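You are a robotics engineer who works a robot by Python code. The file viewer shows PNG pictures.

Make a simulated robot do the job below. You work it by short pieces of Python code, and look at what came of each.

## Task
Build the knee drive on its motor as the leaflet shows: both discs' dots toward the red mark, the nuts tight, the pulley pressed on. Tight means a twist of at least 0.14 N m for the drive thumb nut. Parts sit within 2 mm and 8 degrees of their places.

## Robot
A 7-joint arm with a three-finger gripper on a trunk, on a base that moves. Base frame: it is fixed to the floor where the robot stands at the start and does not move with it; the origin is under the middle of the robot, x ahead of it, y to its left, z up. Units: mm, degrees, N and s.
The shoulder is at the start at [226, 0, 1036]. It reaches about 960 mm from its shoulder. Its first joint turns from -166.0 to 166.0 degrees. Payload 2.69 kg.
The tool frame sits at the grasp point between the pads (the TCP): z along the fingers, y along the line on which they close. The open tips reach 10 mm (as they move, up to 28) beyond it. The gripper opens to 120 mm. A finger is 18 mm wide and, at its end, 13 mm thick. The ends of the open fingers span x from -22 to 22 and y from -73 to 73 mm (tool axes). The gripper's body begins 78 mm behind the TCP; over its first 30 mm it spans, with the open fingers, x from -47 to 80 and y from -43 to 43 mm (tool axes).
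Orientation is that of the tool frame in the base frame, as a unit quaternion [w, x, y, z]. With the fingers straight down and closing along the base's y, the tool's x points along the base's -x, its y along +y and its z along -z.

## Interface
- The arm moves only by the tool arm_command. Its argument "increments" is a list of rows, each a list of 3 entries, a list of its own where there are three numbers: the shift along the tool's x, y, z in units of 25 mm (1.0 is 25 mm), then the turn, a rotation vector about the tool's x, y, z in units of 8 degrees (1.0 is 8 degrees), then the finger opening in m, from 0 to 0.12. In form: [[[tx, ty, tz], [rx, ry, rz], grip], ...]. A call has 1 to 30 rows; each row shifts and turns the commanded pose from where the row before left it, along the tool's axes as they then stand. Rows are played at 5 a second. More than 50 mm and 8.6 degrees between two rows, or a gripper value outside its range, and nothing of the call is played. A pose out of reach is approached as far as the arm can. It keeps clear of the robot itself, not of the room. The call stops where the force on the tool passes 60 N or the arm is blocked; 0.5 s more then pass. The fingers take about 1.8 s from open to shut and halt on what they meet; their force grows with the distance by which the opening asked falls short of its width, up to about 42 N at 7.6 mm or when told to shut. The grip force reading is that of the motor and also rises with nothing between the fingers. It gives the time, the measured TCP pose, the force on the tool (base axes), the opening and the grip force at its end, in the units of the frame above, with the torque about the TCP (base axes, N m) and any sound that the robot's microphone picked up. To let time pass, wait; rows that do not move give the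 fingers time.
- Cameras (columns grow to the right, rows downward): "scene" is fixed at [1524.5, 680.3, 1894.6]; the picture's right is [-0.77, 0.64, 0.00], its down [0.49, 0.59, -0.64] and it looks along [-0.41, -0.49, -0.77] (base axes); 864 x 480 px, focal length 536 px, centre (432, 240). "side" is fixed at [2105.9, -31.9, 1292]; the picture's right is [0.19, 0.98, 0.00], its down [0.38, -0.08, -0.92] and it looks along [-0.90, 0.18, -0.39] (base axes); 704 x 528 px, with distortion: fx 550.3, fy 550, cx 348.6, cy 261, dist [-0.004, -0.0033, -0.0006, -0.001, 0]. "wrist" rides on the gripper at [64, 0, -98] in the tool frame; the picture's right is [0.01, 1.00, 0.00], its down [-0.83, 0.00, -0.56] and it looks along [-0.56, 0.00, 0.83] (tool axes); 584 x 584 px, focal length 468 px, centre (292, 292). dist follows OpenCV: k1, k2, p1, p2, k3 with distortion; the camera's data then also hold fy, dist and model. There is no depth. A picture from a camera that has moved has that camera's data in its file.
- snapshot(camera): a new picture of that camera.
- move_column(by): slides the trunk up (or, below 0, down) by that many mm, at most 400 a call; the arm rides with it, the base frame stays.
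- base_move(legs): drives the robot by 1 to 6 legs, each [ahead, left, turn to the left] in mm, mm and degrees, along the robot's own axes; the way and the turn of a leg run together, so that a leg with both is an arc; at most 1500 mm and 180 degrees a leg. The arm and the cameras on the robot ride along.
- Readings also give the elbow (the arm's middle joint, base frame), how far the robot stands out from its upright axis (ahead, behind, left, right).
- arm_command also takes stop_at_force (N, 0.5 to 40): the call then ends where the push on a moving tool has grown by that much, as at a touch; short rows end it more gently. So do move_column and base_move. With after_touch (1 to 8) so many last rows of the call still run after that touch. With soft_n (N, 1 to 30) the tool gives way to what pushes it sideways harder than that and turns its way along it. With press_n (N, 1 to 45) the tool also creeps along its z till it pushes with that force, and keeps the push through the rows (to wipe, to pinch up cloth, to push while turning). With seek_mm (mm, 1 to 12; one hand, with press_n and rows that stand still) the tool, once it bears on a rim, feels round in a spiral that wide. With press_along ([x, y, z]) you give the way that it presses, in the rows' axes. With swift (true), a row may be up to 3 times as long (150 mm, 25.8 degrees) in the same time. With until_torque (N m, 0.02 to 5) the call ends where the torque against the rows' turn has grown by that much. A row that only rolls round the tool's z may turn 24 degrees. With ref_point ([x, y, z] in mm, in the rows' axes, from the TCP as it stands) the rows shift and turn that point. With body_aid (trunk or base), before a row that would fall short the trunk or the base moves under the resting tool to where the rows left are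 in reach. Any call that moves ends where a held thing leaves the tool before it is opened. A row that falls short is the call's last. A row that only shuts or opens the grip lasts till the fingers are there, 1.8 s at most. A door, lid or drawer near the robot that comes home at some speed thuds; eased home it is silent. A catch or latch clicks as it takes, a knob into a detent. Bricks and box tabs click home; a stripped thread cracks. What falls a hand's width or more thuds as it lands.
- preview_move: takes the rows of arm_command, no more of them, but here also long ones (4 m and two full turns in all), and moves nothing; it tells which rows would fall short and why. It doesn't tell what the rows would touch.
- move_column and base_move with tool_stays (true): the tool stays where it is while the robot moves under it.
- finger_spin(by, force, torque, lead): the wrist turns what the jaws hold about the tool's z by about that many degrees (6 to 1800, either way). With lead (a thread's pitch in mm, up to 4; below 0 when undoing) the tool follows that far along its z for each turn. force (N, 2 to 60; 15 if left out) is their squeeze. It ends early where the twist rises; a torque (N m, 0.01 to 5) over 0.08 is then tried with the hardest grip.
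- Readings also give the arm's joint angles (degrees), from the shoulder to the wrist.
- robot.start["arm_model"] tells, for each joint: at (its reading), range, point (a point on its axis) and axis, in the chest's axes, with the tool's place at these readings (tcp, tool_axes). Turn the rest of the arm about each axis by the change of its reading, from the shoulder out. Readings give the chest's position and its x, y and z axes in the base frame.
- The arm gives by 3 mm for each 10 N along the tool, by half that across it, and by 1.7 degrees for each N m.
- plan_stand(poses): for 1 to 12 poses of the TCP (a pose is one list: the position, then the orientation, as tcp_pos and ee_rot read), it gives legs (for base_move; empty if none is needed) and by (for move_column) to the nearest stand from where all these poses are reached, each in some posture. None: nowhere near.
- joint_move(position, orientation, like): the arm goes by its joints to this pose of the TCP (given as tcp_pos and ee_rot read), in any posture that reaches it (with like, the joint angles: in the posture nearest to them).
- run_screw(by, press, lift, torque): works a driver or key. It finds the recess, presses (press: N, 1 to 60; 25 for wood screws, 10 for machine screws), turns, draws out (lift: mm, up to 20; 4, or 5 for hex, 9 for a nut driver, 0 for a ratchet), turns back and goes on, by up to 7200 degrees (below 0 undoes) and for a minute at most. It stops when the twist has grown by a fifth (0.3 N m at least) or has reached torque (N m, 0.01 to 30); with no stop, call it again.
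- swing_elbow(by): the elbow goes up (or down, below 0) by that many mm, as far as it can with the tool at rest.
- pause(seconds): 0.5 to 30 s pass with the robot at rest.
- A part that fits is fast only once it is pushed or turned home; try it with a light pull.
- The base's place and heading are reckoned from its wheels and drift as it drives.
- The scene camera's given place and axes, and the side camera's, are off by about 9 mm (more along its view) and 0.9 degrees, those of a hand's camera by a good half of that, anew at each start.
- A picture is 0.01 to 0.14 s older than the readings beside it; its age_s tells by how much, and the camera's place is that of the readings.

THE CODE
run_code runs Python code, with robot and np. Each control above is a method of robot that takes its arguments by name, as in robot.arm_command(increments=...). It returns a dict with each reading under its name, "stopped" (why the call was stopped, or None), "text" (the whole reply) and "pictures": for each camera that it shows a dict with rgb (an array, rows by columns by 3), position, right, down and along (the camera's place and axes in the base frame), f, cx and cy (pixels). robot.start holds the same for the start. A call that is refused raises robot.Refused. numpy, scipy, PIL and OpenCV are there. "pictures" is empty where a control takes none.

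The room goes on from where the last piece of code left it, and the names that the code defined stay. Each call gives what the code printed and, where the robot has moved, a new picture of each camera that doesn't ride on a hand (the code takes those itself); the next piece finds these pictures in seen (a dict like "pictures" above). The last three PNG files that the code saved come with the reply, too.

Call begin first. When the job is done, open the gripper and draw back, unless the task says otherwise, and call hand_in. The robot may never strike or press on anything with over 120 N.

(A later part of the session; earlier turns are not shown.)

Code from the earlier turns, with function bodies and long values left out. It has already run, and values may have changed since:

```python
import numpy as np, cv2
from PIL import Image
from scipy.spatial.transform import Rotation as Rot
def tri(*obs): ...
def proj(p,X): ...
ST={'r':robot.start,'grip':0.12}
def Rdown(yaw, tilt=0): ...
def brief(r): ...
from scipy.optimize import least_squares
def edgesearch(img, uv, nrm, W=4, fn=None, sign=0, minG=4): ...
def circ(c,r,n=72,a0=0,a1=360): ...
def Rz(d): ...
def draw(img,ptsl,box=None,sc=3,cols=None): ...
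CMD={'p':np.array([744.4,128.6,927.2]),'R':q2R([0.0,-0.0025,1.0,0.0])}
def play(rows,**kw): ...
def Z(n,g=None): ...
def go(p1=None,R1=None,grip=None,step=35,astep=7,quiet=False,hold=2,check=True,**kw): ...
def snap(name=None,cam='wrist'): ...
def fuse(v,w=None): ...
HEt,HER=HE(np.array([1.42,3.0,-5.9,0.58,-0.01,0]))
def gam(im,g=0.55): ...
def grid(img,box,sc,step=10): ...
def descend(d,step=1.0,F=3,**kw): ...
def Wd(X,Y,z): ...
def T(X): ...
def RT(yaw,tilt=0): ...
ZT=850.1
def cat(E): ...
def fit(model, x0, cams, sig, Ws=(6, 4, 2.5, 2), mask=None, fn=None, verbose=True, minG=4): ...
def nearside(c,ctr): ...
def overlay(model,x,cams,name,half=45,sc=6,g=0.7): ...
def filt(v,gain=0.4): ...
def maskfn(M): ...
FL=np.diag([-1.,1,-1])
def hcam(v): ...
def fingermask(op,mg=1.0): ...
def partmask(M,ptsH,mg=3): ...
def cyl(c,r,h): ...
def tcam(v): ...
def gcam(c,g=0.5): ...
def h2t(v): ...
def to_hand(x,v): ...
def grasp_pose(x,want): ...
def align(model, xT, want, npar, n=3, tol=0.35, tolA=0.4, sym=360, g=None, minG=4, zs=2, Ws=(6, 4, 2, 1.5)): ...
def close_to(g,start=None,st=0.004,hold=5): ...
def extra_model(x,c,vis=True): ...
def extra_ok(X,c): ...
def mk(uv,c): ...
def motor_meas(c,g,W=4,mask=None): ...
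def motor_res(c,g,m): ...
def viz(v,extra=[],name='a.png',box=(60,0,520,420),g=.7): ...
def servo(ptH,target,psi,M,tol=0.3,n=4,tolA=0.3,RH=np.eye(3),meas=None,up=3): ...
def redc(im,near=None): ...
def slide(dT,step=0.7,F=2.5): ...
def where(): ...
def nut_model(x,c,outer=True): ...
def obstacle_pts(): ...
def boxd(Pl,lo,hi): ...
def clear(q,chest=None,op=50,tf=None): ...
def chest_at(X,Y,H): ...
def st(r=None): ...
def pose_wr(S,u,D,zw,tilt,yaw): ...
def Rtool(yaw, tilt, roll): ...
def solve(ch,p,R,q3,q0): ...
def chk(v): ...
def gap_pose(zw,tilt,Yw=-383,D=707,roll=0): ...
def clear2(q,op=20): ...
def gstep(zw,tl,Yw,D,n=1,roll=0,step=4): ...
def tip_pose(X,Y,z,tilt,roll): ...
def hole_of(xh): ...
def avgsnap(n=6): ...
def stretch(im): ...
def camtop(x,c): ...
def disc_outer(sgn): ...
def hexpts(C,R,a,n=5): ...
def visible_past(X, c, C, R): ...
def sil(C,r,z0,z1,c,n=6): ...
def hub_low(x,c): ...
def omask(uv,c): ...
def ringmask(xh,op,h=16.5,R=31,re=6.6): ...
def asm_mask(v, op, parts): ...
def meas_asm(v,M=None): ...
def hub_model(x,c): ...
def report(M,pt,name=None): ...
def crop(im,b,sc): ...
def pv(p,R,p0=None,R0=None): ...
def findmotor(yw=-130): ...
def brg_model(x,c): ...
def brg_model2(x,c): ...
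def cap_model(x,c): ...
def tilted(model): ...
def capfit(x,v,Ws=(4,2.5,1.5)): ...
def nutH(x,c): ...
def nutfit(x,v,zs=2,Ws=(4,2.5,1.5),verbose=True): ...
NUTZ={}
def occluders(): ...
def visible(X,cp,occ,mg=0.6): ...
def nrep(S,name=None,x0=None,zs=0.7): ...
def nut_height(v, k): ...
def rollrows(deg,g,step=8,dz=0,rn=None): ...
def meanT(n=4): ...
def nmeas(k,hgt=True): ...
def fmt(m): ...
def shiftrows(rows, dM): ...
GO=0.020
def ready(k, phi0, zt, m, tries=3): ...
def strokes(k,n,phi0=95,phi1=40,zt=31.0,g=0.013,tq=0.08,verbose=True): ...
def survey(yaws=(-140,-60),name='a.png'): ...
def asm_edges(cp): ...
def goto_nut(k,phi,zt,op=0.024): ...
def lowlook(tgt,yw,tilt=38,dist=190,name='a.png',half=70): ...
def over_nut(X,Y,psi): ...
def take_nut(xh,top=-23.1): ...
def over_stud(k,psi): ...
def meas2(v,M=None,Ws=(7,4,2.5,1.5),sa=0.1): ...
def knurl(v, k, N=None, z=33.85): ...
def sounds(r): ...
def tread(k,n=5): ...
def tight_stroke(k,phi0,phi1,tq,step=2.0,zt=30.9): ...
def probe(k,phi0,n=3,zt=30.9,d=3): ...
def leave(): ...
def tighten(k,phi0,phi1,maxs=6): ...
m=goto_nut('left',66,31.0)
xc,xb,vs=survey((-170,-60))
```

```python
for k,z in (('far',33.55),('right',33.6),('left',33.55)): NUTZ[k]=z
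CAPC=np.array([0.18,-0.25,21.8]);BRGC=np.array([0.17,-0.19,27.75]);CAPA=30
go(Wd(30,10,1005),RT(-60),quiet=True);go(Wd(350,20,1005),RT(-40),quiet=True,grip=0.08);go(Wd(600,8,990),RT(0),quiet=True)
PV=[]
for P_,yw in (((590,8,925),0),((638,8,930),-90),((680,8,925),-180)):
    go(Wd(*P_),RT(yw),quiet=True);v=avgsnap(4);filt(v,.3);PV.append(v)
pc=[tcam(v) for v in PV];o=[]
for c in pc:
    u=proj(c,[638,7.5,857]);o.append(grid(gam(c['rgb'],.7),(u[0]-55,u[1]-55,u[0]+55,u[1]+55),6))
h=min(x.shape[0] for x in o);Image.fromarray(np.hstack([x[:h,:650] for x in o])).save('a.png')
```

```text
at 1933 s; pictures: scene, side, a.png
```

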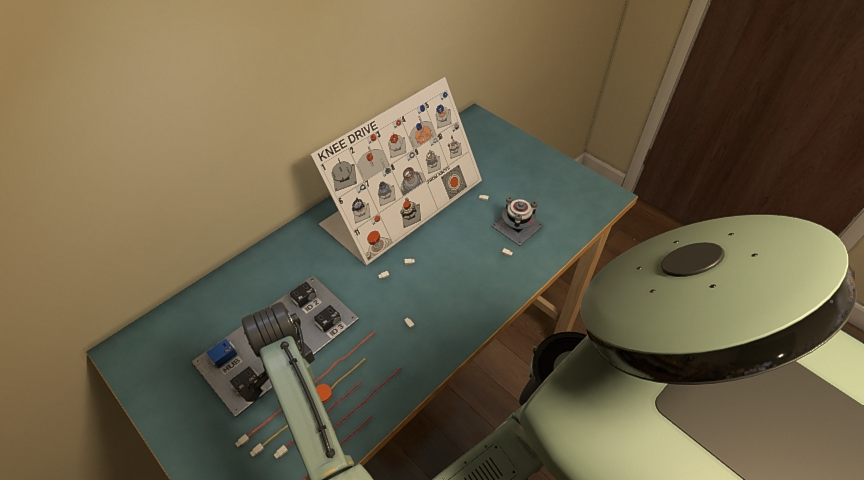

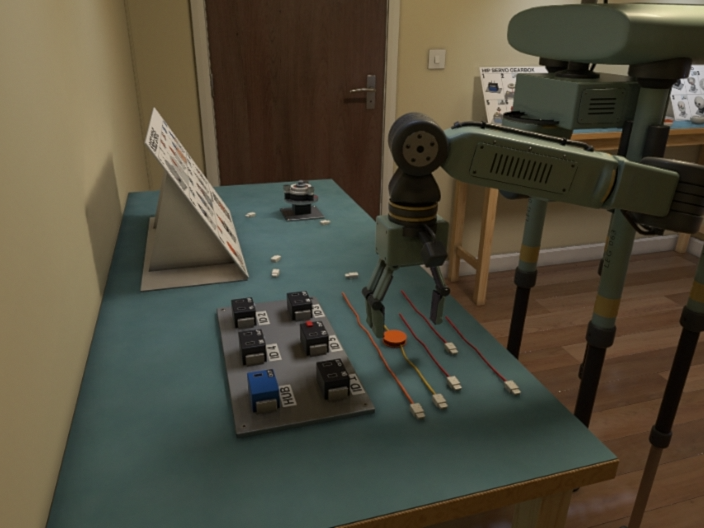

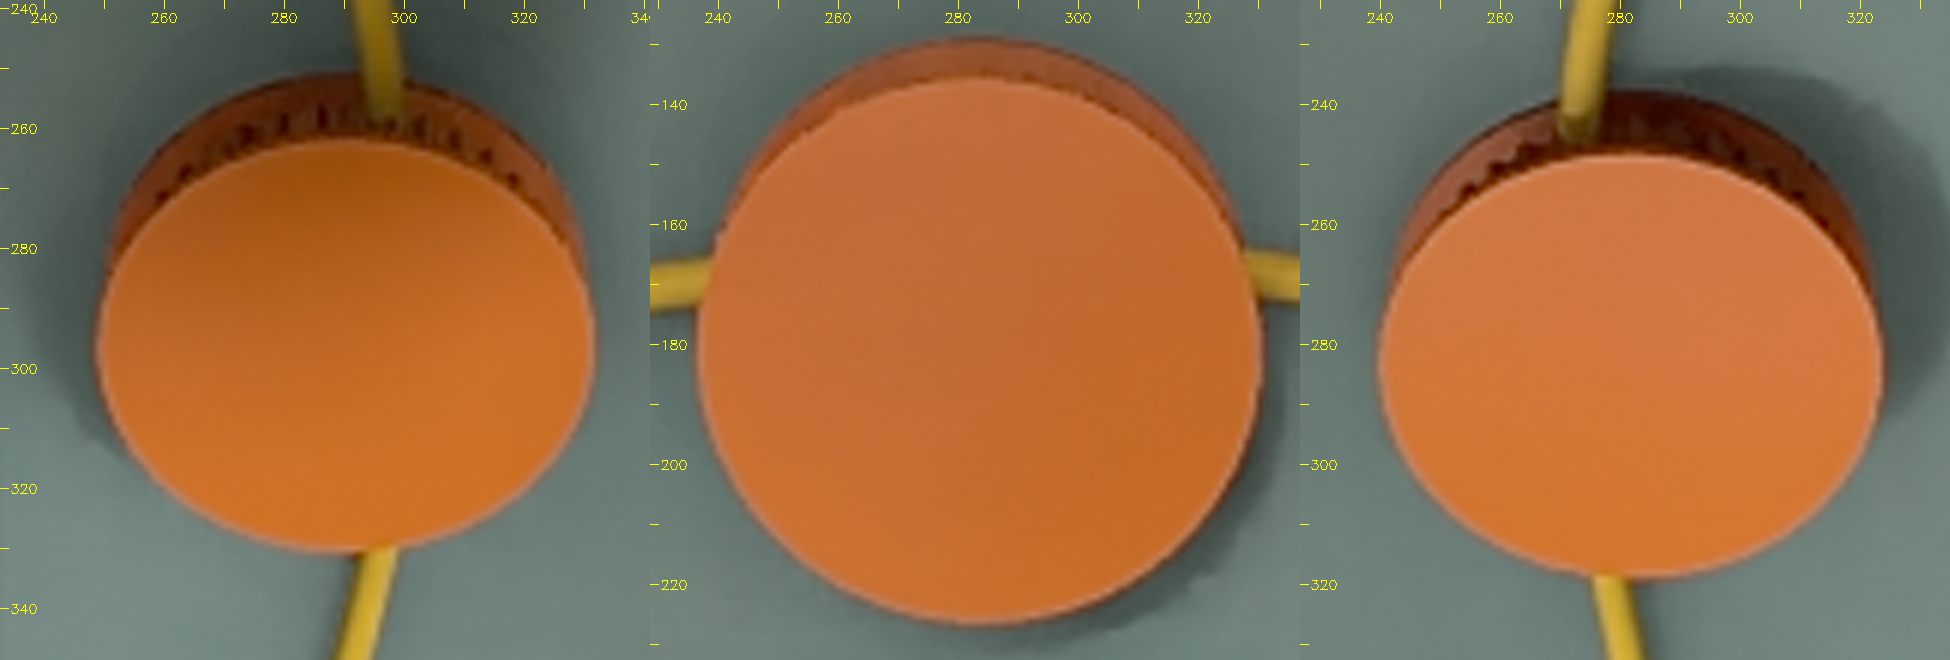

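```python
def pul_model(x,c):
    cx,cy,z,a,Rp,h=x;C=np.array([cx,cy,z]);b=nearside(c,C)
    return cat([circ(C,Rp,70,b+45,b+315),circ(C-[0,0,1.0],Rp,0+2,b,b+1),circ(C-[0,0,h],Rp,20,b-50,b+50)])
def pul_model(x,c):
    cx,cy,z,a,Rp,h=x;C=np.array([cx,cy,z]);b=nearside(c,C)
    return cat([circ(C,Rp,80),circ(C-[0,0,h],Rp,20,b-50,b+50)])
X,res=tri((pc[0],290.3,296),(pc[1],283.7,181),(pc[2],281.8,283.7));print(X,res)
for c in pc: fit(pul_model,[X[0],X[1],ZT+10,0,18,10],[gcam(c,.7)],[2,2,0,0,2,2],Ws=(4,2.5,1.5),minG=3)
xp=fit(pul_model,[X[0],X[1],ZT+10,0,18,10],[gcam(c,.7) for c in pc],[2,2,2,0,2,2],Ws=(4,2.5,1.5),minG=3)
overlay(pul_model,xp,pc,'a.png',half=55,sc=5)
sd=robot.snapshot(camera='side')['pictures']['side'];print({k:sd[k] for k in sd if k!='rgb'})
```

```text
[637.34   7.91 859.85] [0.63, 0.47, 0.26]
fit [637.77   8.44 860.1    0.    18.02   9.74] inl 100 / 100 of 100 med 0.06 px
fit [637.51   6.61 860.1    0.    18.01   9.91] inl 100 / 100 of 100 med 0.08 px
fit [636.58   7.76 860.1    0.    18.08   9.76] inl 99 / 99 of 100 med 0.06 px
fit [637.37   7.66 861.38   0.    17.92   9.72] inl 163 / 290 of 300 med 0.61 px
{'position': array([2105.9,  -32. , 1292. ]), 'right': array([0.19, 0.98, 0.  ]), 'down': array([ 0.38, -0.08, -0.92]), 'along': array([-0.9 ,  0.18, -0.39]), 'f': 550.3, 'cx': 348.6, 'cy': 261.0, 'fy': 550.0, 'dist': array([-0., -0., -0., -0.,  0.]), 'model': 'radial', 'age_s': 0.081}
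at 1933 s; pictures: a.png
```

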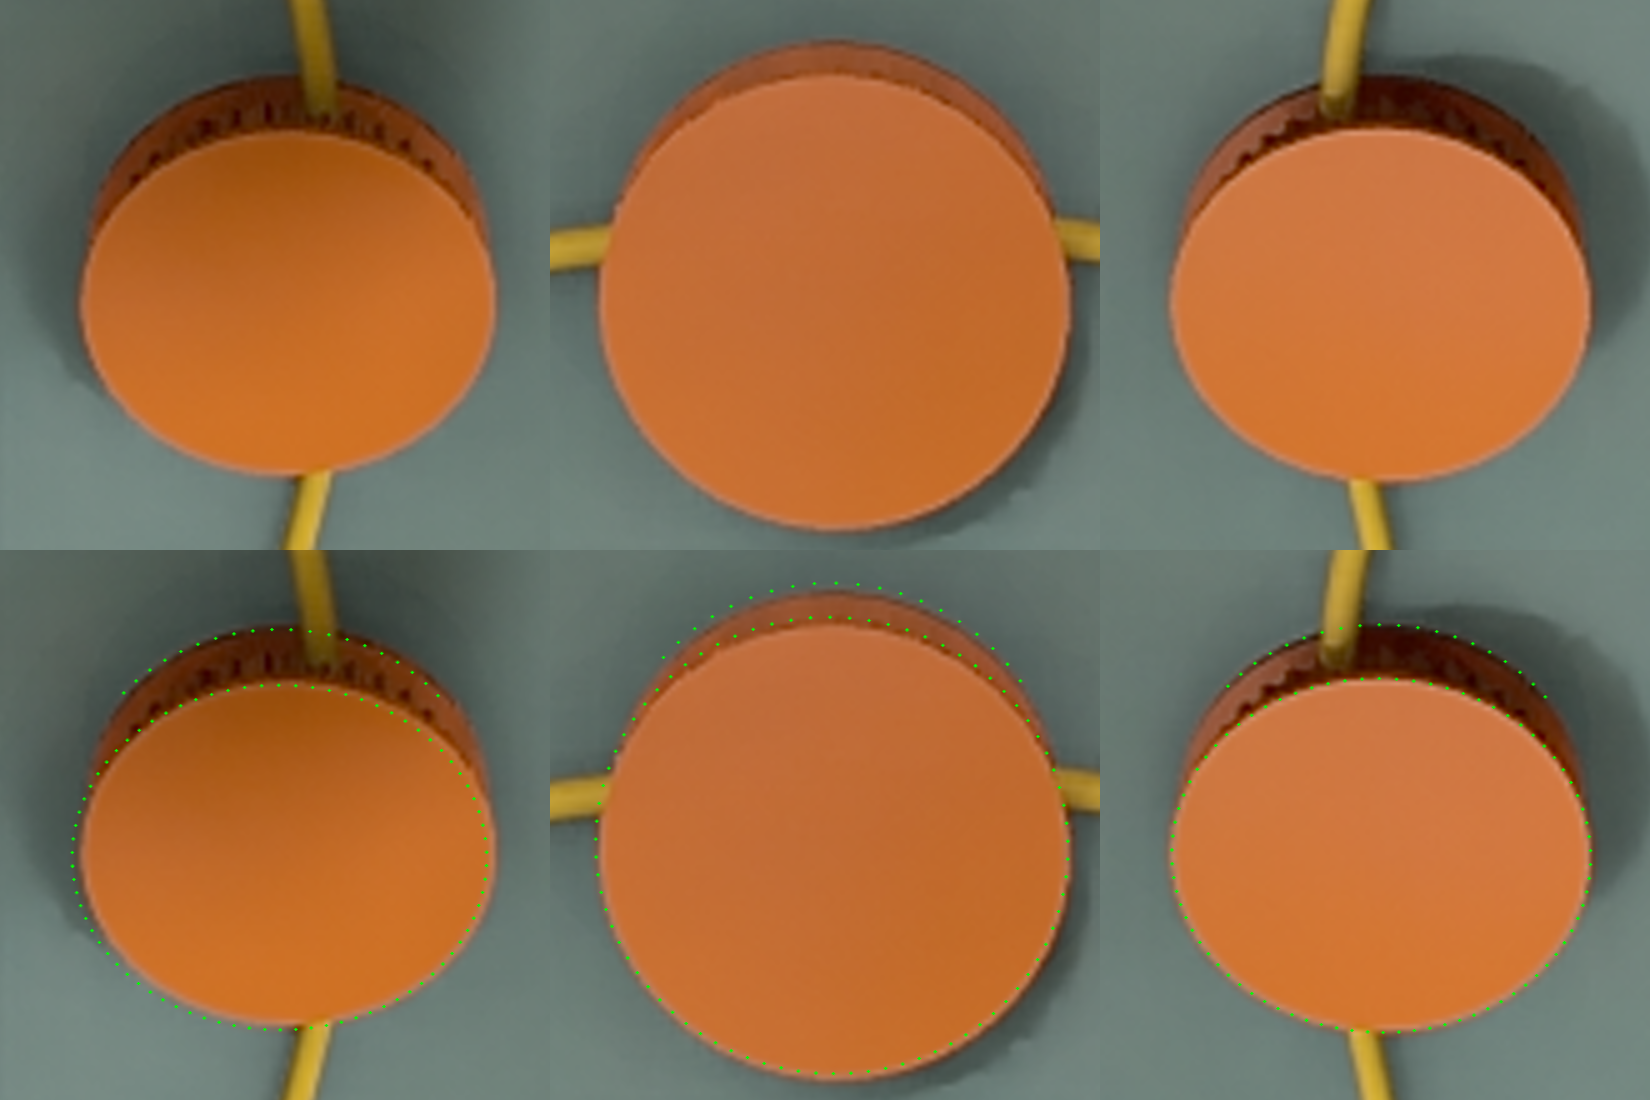

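```python
PP=[18.03,9.85]
go(Wd(637.3,7.6,940),RT(-90),quiet=True,grip=0.042,hold=5);go(Wd(637.3,7.6,925),RT(0),quiet=True);v=snap();filt(v,.4)
go(Wd(637.3,7.6,893),RT(0),quiet=True,step=8);v=snap();filt(v,.3)
xh,v=align(pul_model,[637.3,7.6,860.1,0]+PP,(0,0.5,0),2,sym=0,g=.7,minG=3,tol=0.5,Ws=(6,3,2,1.5))
pulT=tilted(pul_model)
def pulfit(x,v,Ws=(3,2,1.5),st=2): return fit(pulT,x,[gcam(hcam(v),.7)],[2,2,2,0,0,0,st,st],Ws=Ws,mask=maskfn(fingermask(v['r']['opening'])),minG=3)
x=pulfit(list(xh)+[0,0],v);overlay(pulT,x,[hcam(v)],'a.png',half=110,sc=4);brief(ST['r'])
```

```text
in hand [  0.63   1.44 -32.41   0.02] e [0.63 0.94] 0
in hand [ -0.28   0.51 -32.63   0.06] e [-0.28  0.01] 0
fit [ -0.24   0.5  -32.75   0.06  18.03   9.85   0.1   -0.29] inl 96 / 100 of 100 med 0.12 px
t 1942.8 p [1382.0, 174.1, 891.4] yaw 2.6 z [-0.002, -0.004, -1.0] F [0.1, -0.8, 0.6] T [-0.01, -0.02, -0.02] open 41.4 gf 0.1 stop None
    ['mean force: [0.6, 0.24, -0.46]', "joints allow a turn about the tool's z of: [280.0, -50.0]"]
at 1943 s; pictures: scene, side, a.png
```

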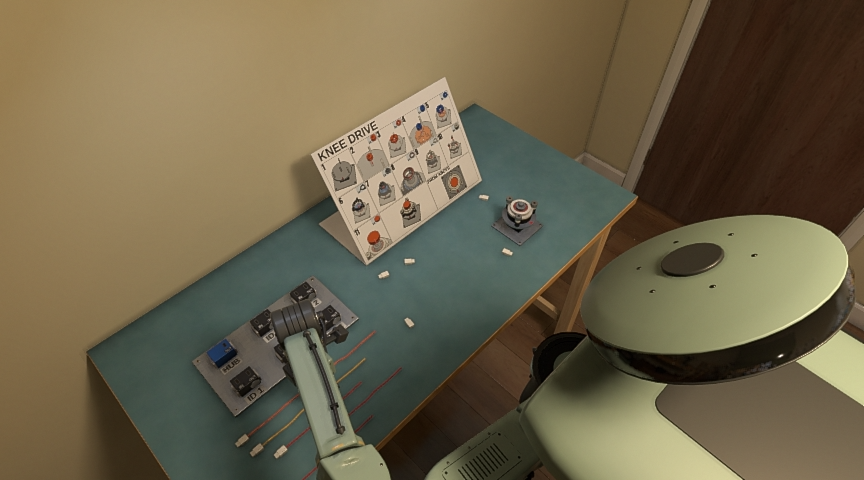

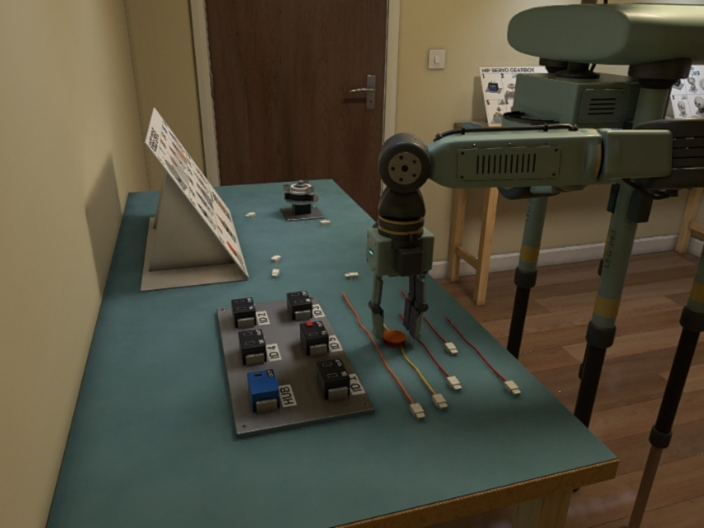

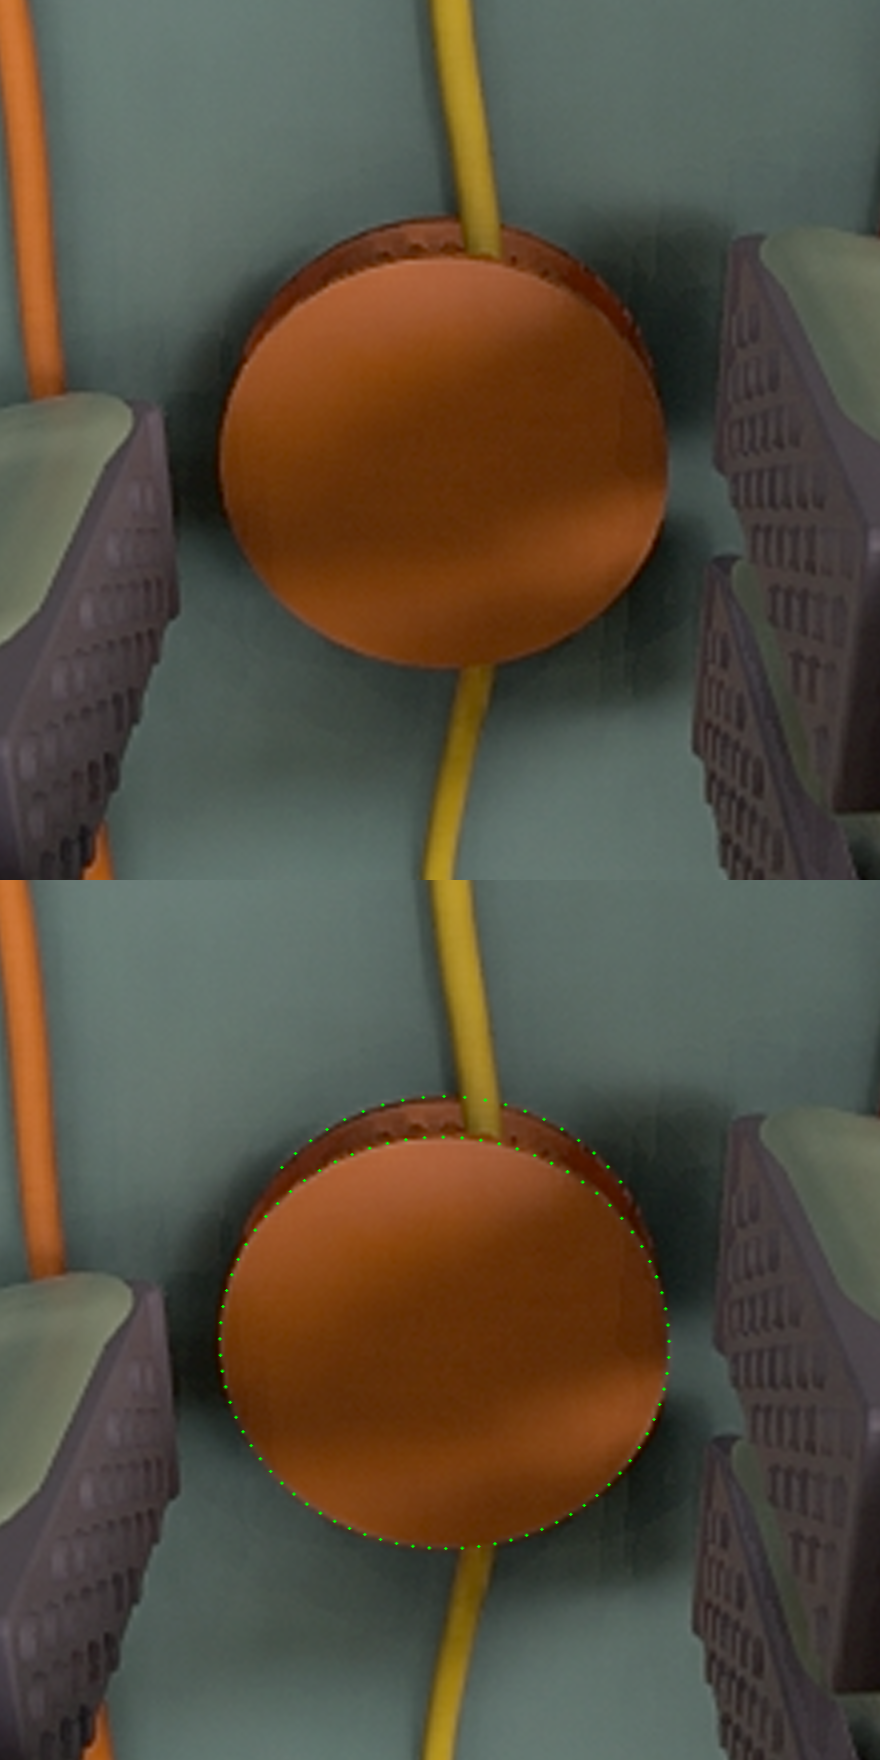

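```python
r=descend(13.7,1.0,2.5);brief(r);play(Z(2,0.042));v=snap();x[2]=-19 if not r['stopped'] else -22;x=pulfit(x,v,Ws=(6,4,2,1.5))
close_to(0.028,st=0.0035);v=snap();x=pulfit(x,v)
go(CMD['p']+[0,0,10],step=2,check=False,stop_at_force=4);go(CMD['p']+[0,0,50],step=10)
v=avgsnap(4);xpul=pulfit(x,v);overlay(pulT,xpul,[hcam(v)],'a.png',half=110,sc=4)
```

```text
t 1946.4 p [1382.0, 174.1, 879.3] yaw 2.6 z [-0.002, -0.002, -1.0] F [0.3, 0.4, 0.2] T [0.03, 0.02, 0.0] open 41.4 gf 0.0 stop stopped in row 14: the force on the tool changed by as much as was asked; the commanded pose now lies on the row's line, as far along as the tool got
    ["joints allow a turn about the tool's z of: [280.0, -60.0]", "stopped in row 14: the force on the tool changed by as much as was asked; the commanded pose now lies on the row's line, as far along as the tool got"]
fit [  0.2    0.35 -19.2    0.06  18.03   9.85   0.32  -0.19] inl 98 / 99 of 100 med 0.08 px
t 1949.1 p [1381.9, 174.1, 879.5] yaw 2.6 z [-0.002, -0.002, -1.0] F [0.4, 0.6, 0.3] T [-0.02, 0.05, -0.05] open 34.8 gf 25.5 stop None
    ['mean force: [-0.05, 0.02, 0.1]', "joints allow a turn about the tool's z of: [280.0, -60.0]"]
fit [  0.22   0.53 -19.5    0.06  18.03   9.85   0.5   -0.28] inl 70 / 72 of 100 med 0.10 px
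t 1950.7 p [1381.0, 172.3, 889.9] yaw 2.6 z [-0.002, -0.002, -1.0] F [0.8, 0.5, 0.2] T [0.02, -0.01, 0.03] open 34.8 gf 25.1 stop None
    ['mean force: [0.31, -0.02, -0.25]', "joints allow a turn about the tool's z of: [280.0, -60.0]"]
t 1952.2 p [1382.3, 174.4, 938.6] yaw 2.6 z [-0.002, -0.002, -1.0] F [0.0, 0.5, -0.4] T [-0.02, 0.01, 0.03] open 34.8 gf 25.4 stop None
    ['mean force: [-0.43, -0.03, 0.3]', "joints allow a turn about the tool's z of: [280.0, -20.0]"]
fit [  0.6    0.51 -20.43   0.06  18.03   9.85   0.35  -0.64] inl 59 / 74 of 100 med 0.19 px
at 1952 s; pictures: scene, side, a.png
```

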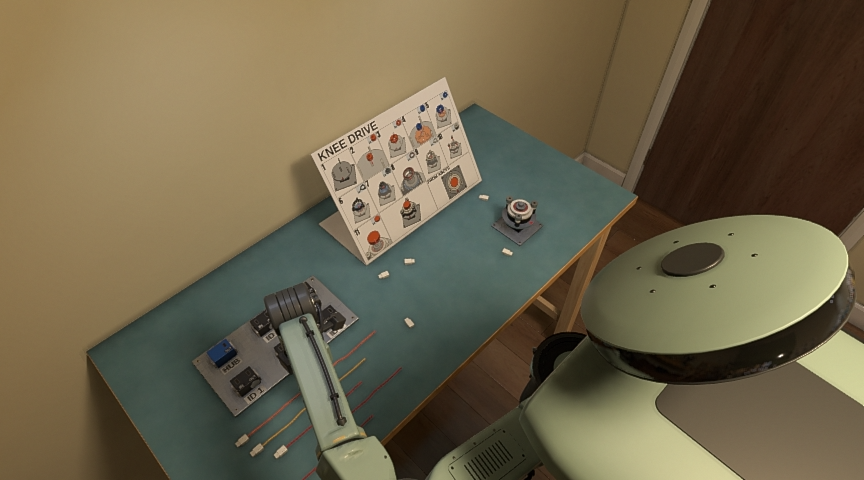

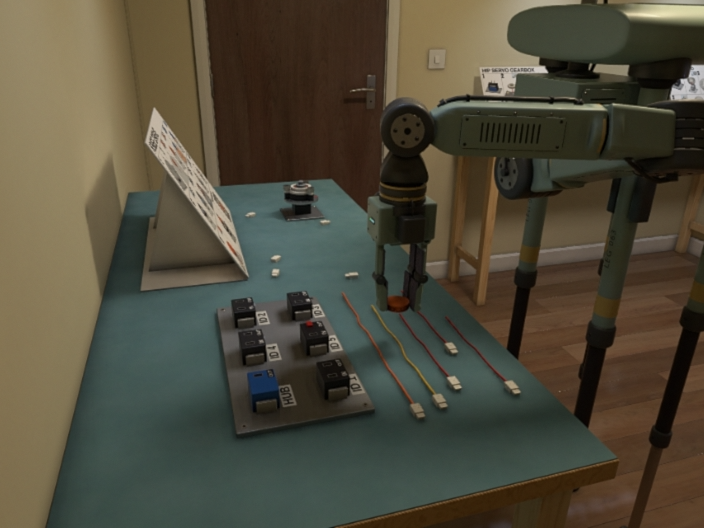

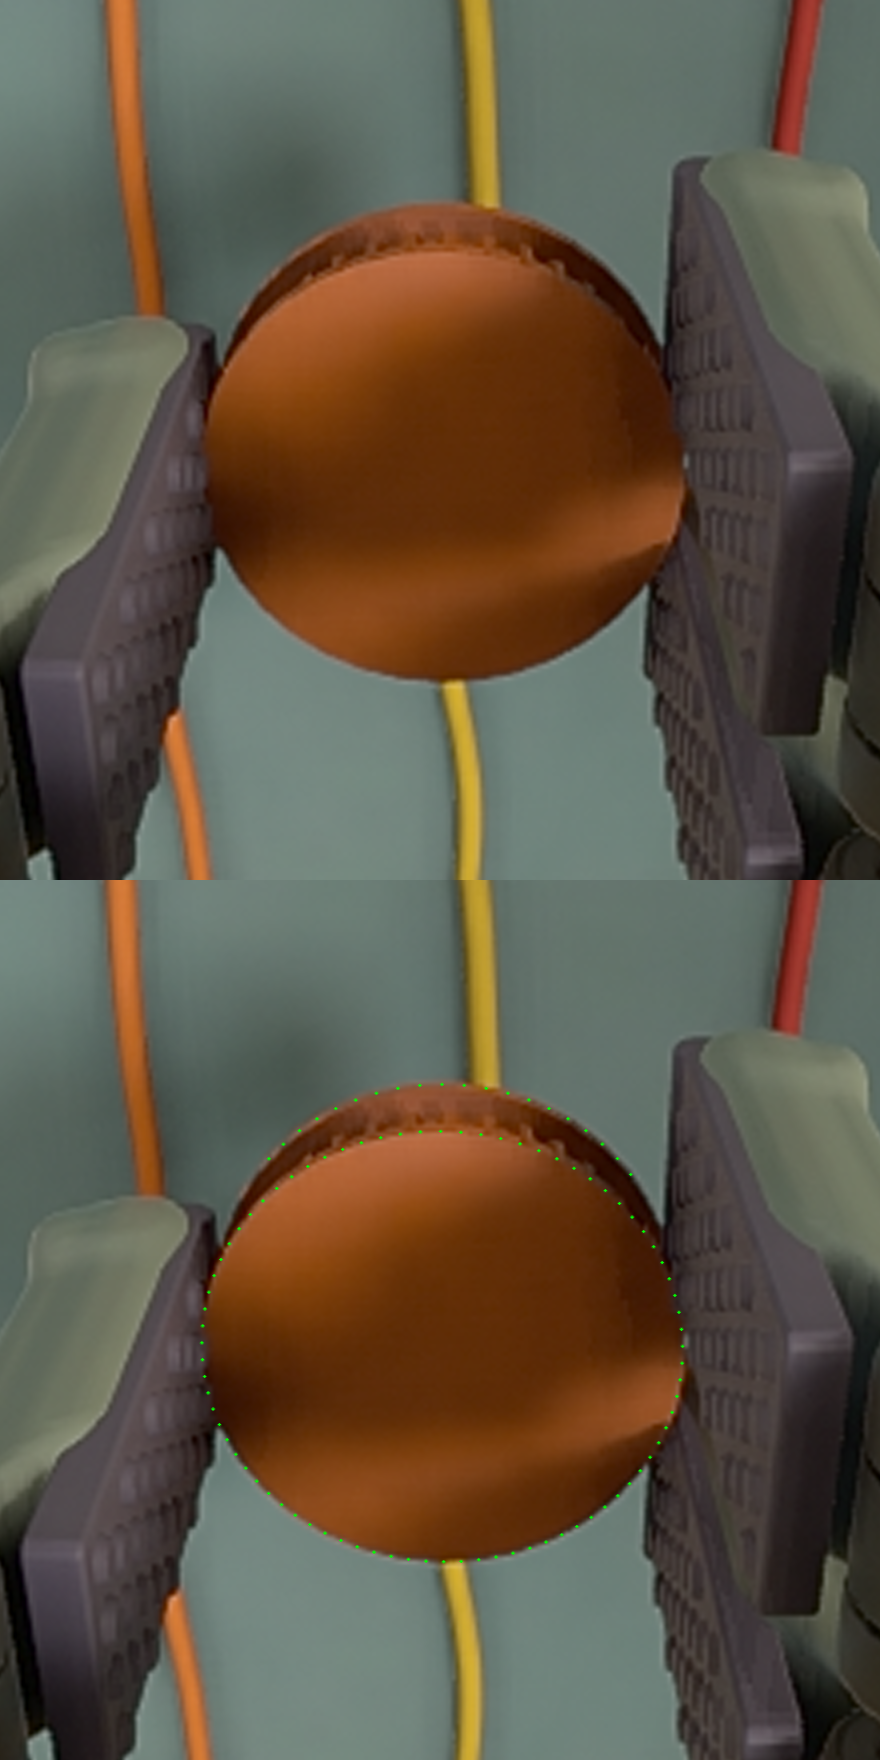

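```python
go(Wd(640,8,1080),RT(-15),quiet=True)
SC=np.array(sd['position'],float);print(T(SC),ST['r']['joint angles'],T(ST['r']['elbow']))
def showpose(d,az,el,tilt):
    # direction from the camera to the pulley
    u=np.array([np.cos(np.radians(el))*np.cos(np.radians(az)),np.cos(np.radians(el))*np.sin(np.radians(az)),np.sin(np.radians(el))])
    R=Rdown(az-180,tilt);return SC+u*d-R[:,2]*29,R
for d,az,el,tilt in ((450,160,-20,95),(380,160,-20,95),(320,160,-20,95),(270,160,-20,95),(380,155,-12,90)):
    p_,R_=showpose(d,az,el,tilt);print(d,T(p_),proj(sd,p_+R_[:,2]*29),pv(p_,R_))
```

```text
[1350.97 -232.33 1292.  ] [-89.3, 112.8, 66.7, 96.5, -116.4, -108.6, -92.9] [ 712.01  336.16 1185.5 ]
450 [ 934.2   -58.02 1135.56] [429.14 233.44] every row is in reach
380 [ 994.89  -83.4  1159.5 ] [429.14 233.44] every row is in reach
320 [1046.9  -105.16 1180.03] [429.14 233.44] every row is in reach
270 [1090.25 -123.29 1197.13] [429.14 233.44] every row is in reach
380 [ 996.19  -46.09 1212.99] [483.54 156.65] every row is in reach
at 1954 s; pictures: scene, side
```

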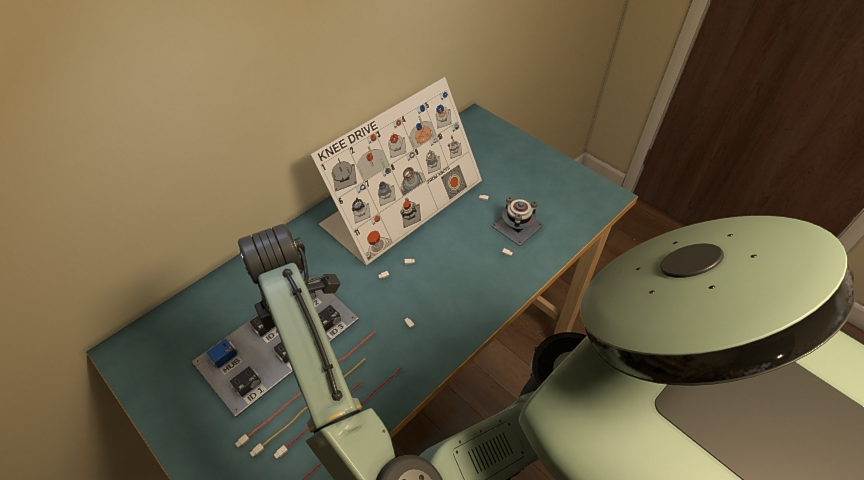

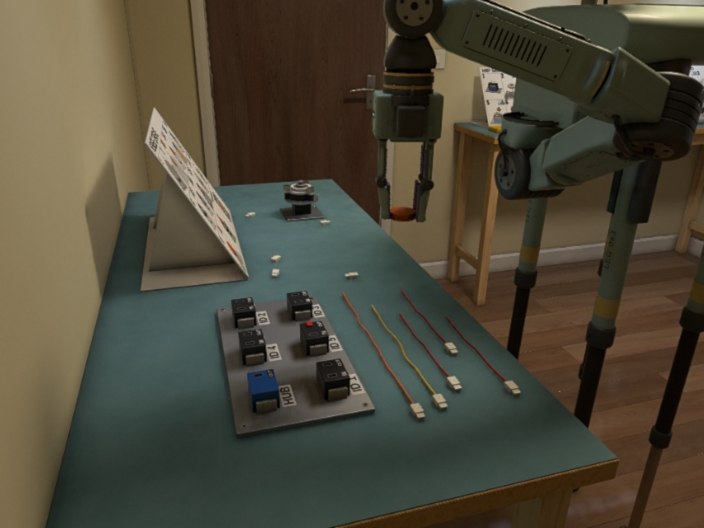

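```python
p1,R1=showpose(320,160,-18,100)
p0,R0=CMD['p'].copy(),CMD['R'].copy();rv=Rot.from_matrix(R1@R0.T).as_rotvec();WAY=[(p0,R0)]
for t in (0.25,0.5,0.75,1.0):
    pp=p0+(p1-p0)*t+np.array([0,0,40*np.sin(np.pi*t)]);RR=Rot.from_rotvec(rv*t).as_matrix()@R0;WAY.append((pp,RR))
    r=go(pp,RR,quiet=True,step=25,astep=5);print(T(r['elbow']),r['joint angles'],r['stopped'],r['opening'])
    if r['elbow'][2]<975 or r['stopped']: break
def sideavg(n=10):
    ims=[robot.snapshot(camera='side')['pictures']['side'] for i in range(n)];s=dict(ims[-1]);s['rgb']=np.mean([i['rgb'].astype(np.float32) for i in ims],0);return s
s1=sideavg();w1=snap();u=proj(s1,CMD['p']+CMD['R'][:,2]*29);print(u)
Image.fromarray(grid(gam(s1['rgb'],.7),(u[0]-110,u[1]-110,u[0]+110,u[1]+110),5)).save('a.png')
```

```text
[ 712.78  331.22 1188.4 ] [-87.9, 112.7, 62.7, 92.3, -89.0, -110.8, -80.6] None 34.8
[ 717.07  343.63 1180.9 ] [-90.4, 111.4, 65.7, 92.9, -63.6, -98.6, -71.9] None 34.8
[ 732.66  353.61 1140.  ] [-92.2, 105.6, 73.0, 91.9, -35.2, -80.0, -72.0] None 34.8
[ 739.67  330.46 1091.4 ] [-89.2, 98.5, 83.6, 77.9, 0.3, -58.2, -87.0] None 34.8
[430.33 213.96]
at 1961 s; pictures: scene, side, a.png
```

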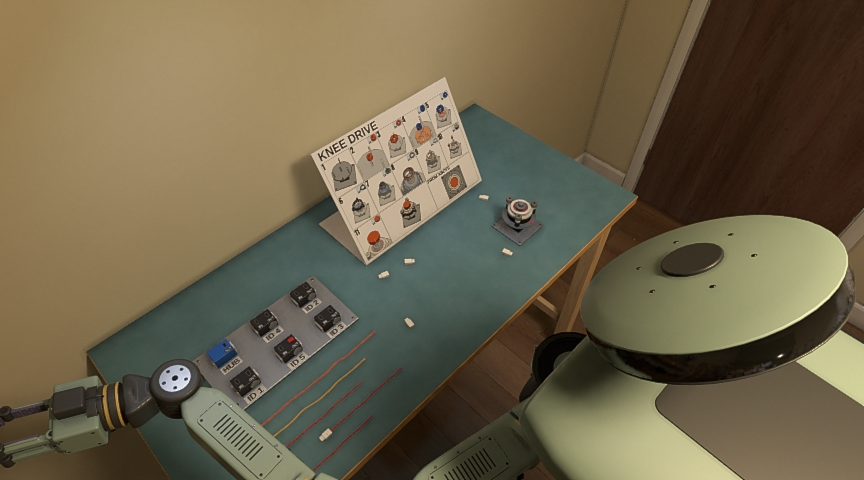

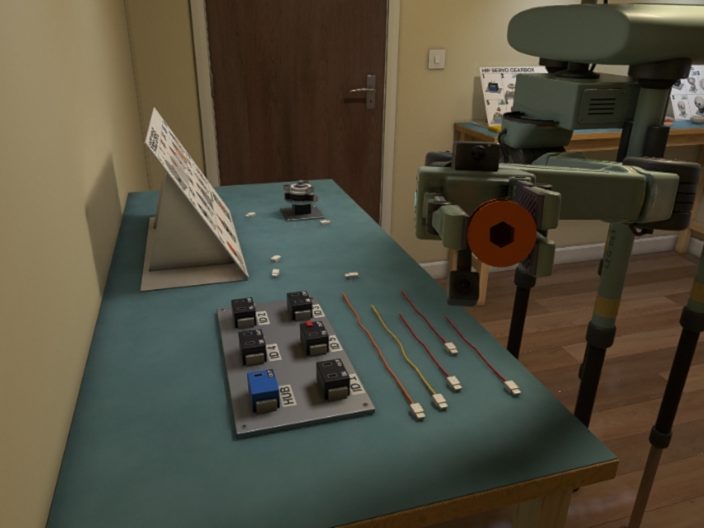

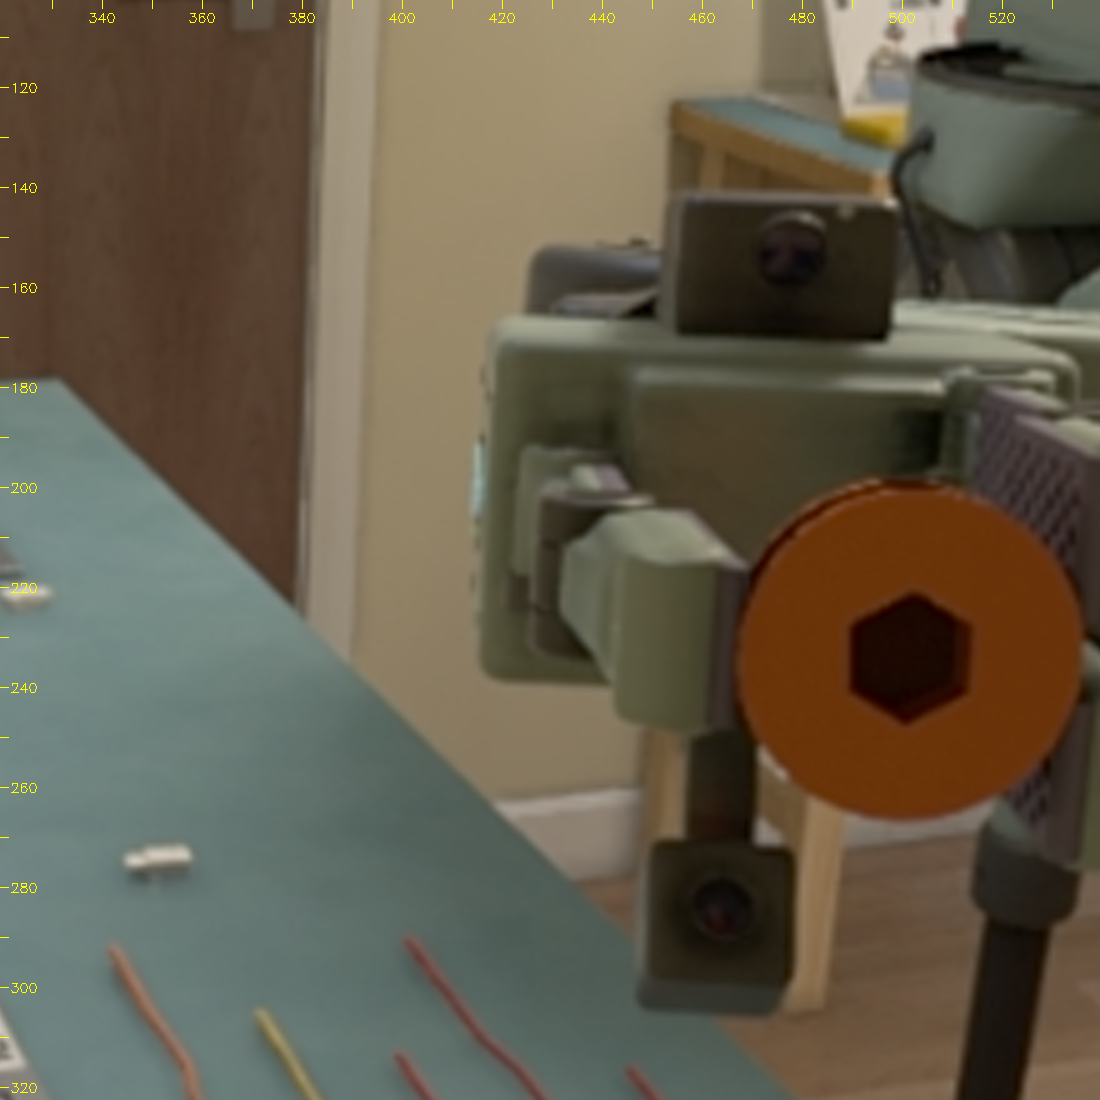

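```python
def projS(s,X):
    d=np.atleast_2d(X)-s['position'];Rm=np.stack([s['right'],s['down'],s['along']]);U,_,Vt=np.linalg.svd(Rm);Rm=U@Vt
    q=d@Rm.T;return np.stack([s['cx']+s['f']*q[:,0]/q[:,2],s['cy']+s['fy']*q[:,1]/q[:,2]],1)
def hexfit(s,w,uv0,lens=None,a0=0,name='a.png'):
    p,R=fuse(w);RH=R@FL;Cb=np.array([0.22,0.53,-29.4]);img=s['rgb']
    def pts(x):
        X,Tg=cat([circ(Cb,18.0,60),hexpts(Cb,x[5],x[4],9)]);Rw=Rz(x[3])@RH;return (X-Cb)@Rw.T+p+RH@Cb+x[:3],Tg@Rw.T,Rw
    def lensuv(x): Rw=Rz(x[3])@RH;return projS(s,(FL@HEt-Cb)@Rw.T+p+RH@Cb+x[:3])[0]
    x=np.array([0,0,0,0,a0,7.1])
    x[:3]=least_squares(lambda t:np.concatenate([projS(s,p+RH@Cb+t)[0]-uv0,[np.linalg.norm(p+RH@Cb+t-s['position'])-300]]),x[:3]).x
    for W in (4,3,2,1.5):
        X,Tg,_=pts(x);uv=projS(s,X);t=projS(s,X+0.1*Tg)-uv;n=np.stack([t[:,1],-t[:,0]],1);n/=np.linalg.norm(n,axis=1)[:,None]
        big=np.zeros((704,704,3),np.float32);big[:528]=img
        d,b,ok=edgesearch(big,uv,n,W,fn=lambda I:I[...,0]-I[...,2],minG=3);q=uv+d[:,None]*n
        so=least_squares(lambda y:np.concatenate([((projS(s,pts(y)[0])-q)*n).sum(1)[ok]/0.3,[y[3]/4]]+([] if lens is None else [(lensuv(y)-lens)[:1]/1.0])),x,loss='soft_l1');x=so.x
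    print('x',x,'med',np.median(np.abs(so.fun))*.3,'lens',lensuv(x),lens)
    _,_,Rw=pts(x);c0=p+RH@Cb+x[:3]
    fing=[np.array([xx,yy,-28.]) for xx in (-9,9) for yy in (-17.4,)]+[np.array([xx,17.4,-28.]) for xx in (-22,-4.2,4.2,22)]
    Image.fromarray(draw(gam(img,.6),[projS(s,pts(x)[0]),projS(s,(np.array(fing)-Cb)@Rw.T+c0),lensuv(x)],(uv0[0]-70,uv0[1]-70,uv0[0]+70,uv0[1]+70),8)).save(name);return x
xs1=hexfit(s1,w1,(502,233.5),np.array([464.2,284.4]),0)
```

```text
x [31.62 26.91 -2.79  2.79 -1.23  7.19] med 0.15177182027061584 lens [469.27 286.89] [464.2 284.4]
at 1961 s; pictures: a.png
```

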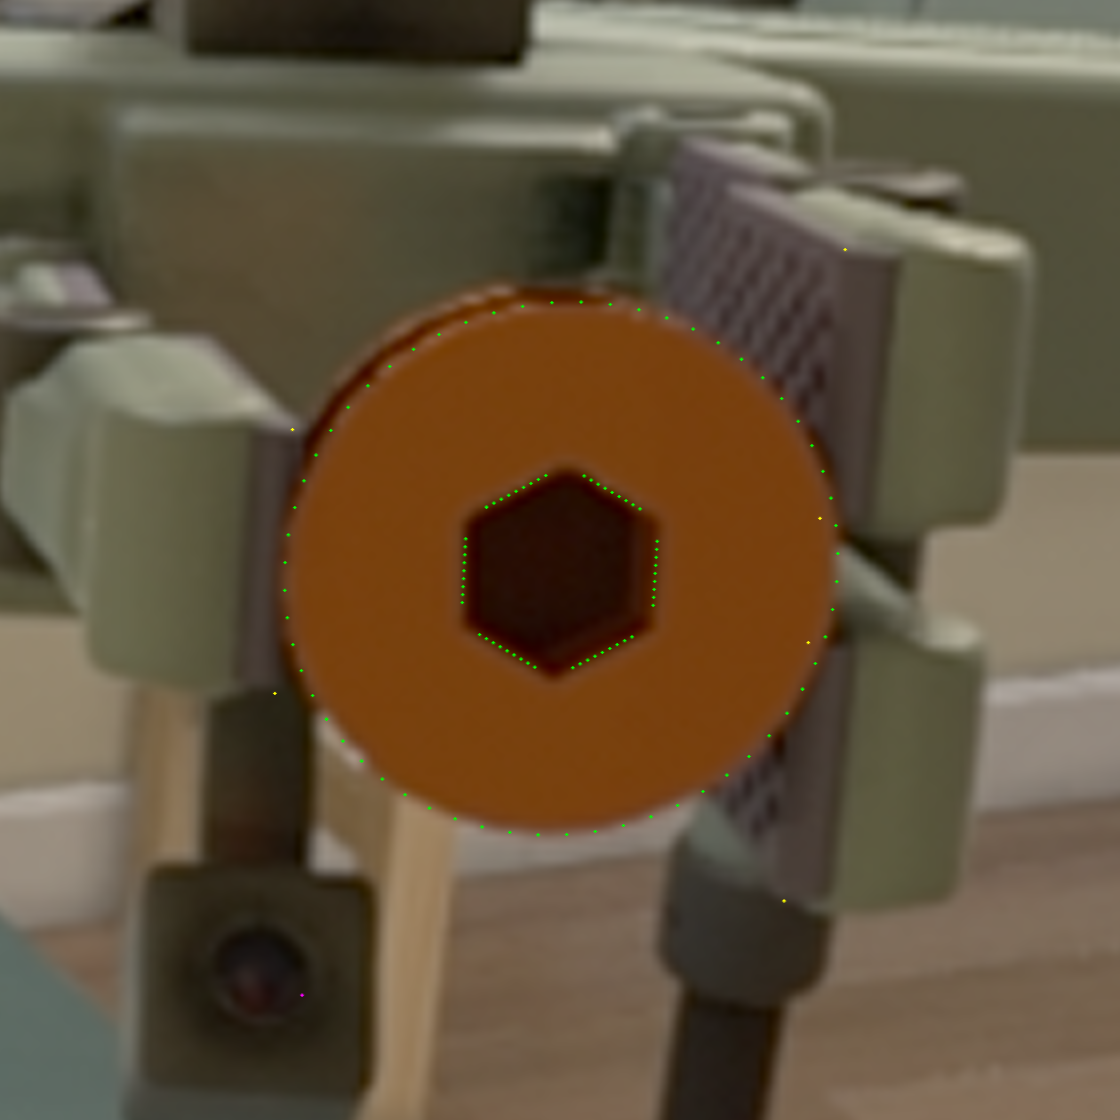

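```python
for pp,RR in WAY[-2::-1]:
    r=go(pp,RR,quiet=True,step=25,astep=5);print(T(r['elbow']),r['stopped'],r['opening'])
v=snap();filt(v,.6)
go(Wd(350,20,1030),RT(-50),quiet=True);go(Wd(0,0,1005),RT(-59.4),quiet=True);v=snap();filt(v,.5)
go(Wd(0,0,978),RT(-59.4),quiet=True,step=5,stop_at_force=3)
v=avgsnap(3);xpul=pulfit([0.22,0.53,-19.5,0]+PP+[0.3,-0.2],v,st=0.5)
MPu=partmask(fingermask(34.8,2),cyl([0.22,0.53,-19.5],18.2,10));ptP=np.array([0.22,0.53,-29.4])
HUBC=np.array([0.17,-0.2,0])
v,p,R=servo(ptP,HUBC+[0,0,46],-59.4,MPu,meas=meas2,n=5,tol=0.3,tolA=0.45);viz(v)
```

```text
[ 729.42  350.86 1142.  ] None 34.8
[ 723.28  337.33 1164.4 ] None 34.8
[ 711.77  328.97 1181.5 ] None 34.8
[ 717.97  333.08 1170.1 ] None 34.8
fit [  0.37   0.64 -20.36   0.    18.03   9.85  -1.01  -2.31] inl 62 / 74 of 100 med 0.23 px
0 err [ 0.   -0.59  7.25] ang [ 0.1  -0.    0.17] (119, 141, 0.17, 'AC') F [-0.7, -0.1, 1.0]
1 err [-0.89  0.08  0.56] ang [0.1  0.04 0.22] (127, 133, 0.11, 'ABC') F [0.8, -0.1, -0.7]
2 err [-0.26 -0.66  0.14] ang [0.14 0.06 0.24] (130, 136, 0.12, 'AC') F [-0.6, 0.2, -1.2]
3 err [ 0.56 -0.08  0.18] ang [0.11 0.05 0.23] (110, 127, 0.12, 'AC') F [-0.2, -1.0, 0.3]
4 err [-0.01  0.4  -0.4 ] ang [0.12 0.05 0.24] (127, 132, 0.12, 'ABC') F [-0.2, 0.1, 1.0]
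5 err [0.05 0.22 0.33] ang [0.14 0.02 0.23] (126, 135, 0.1, 'ABC') F [0.2, 0.6, -0.7]
at 1983 s; pictures: scene, side, a.png
```

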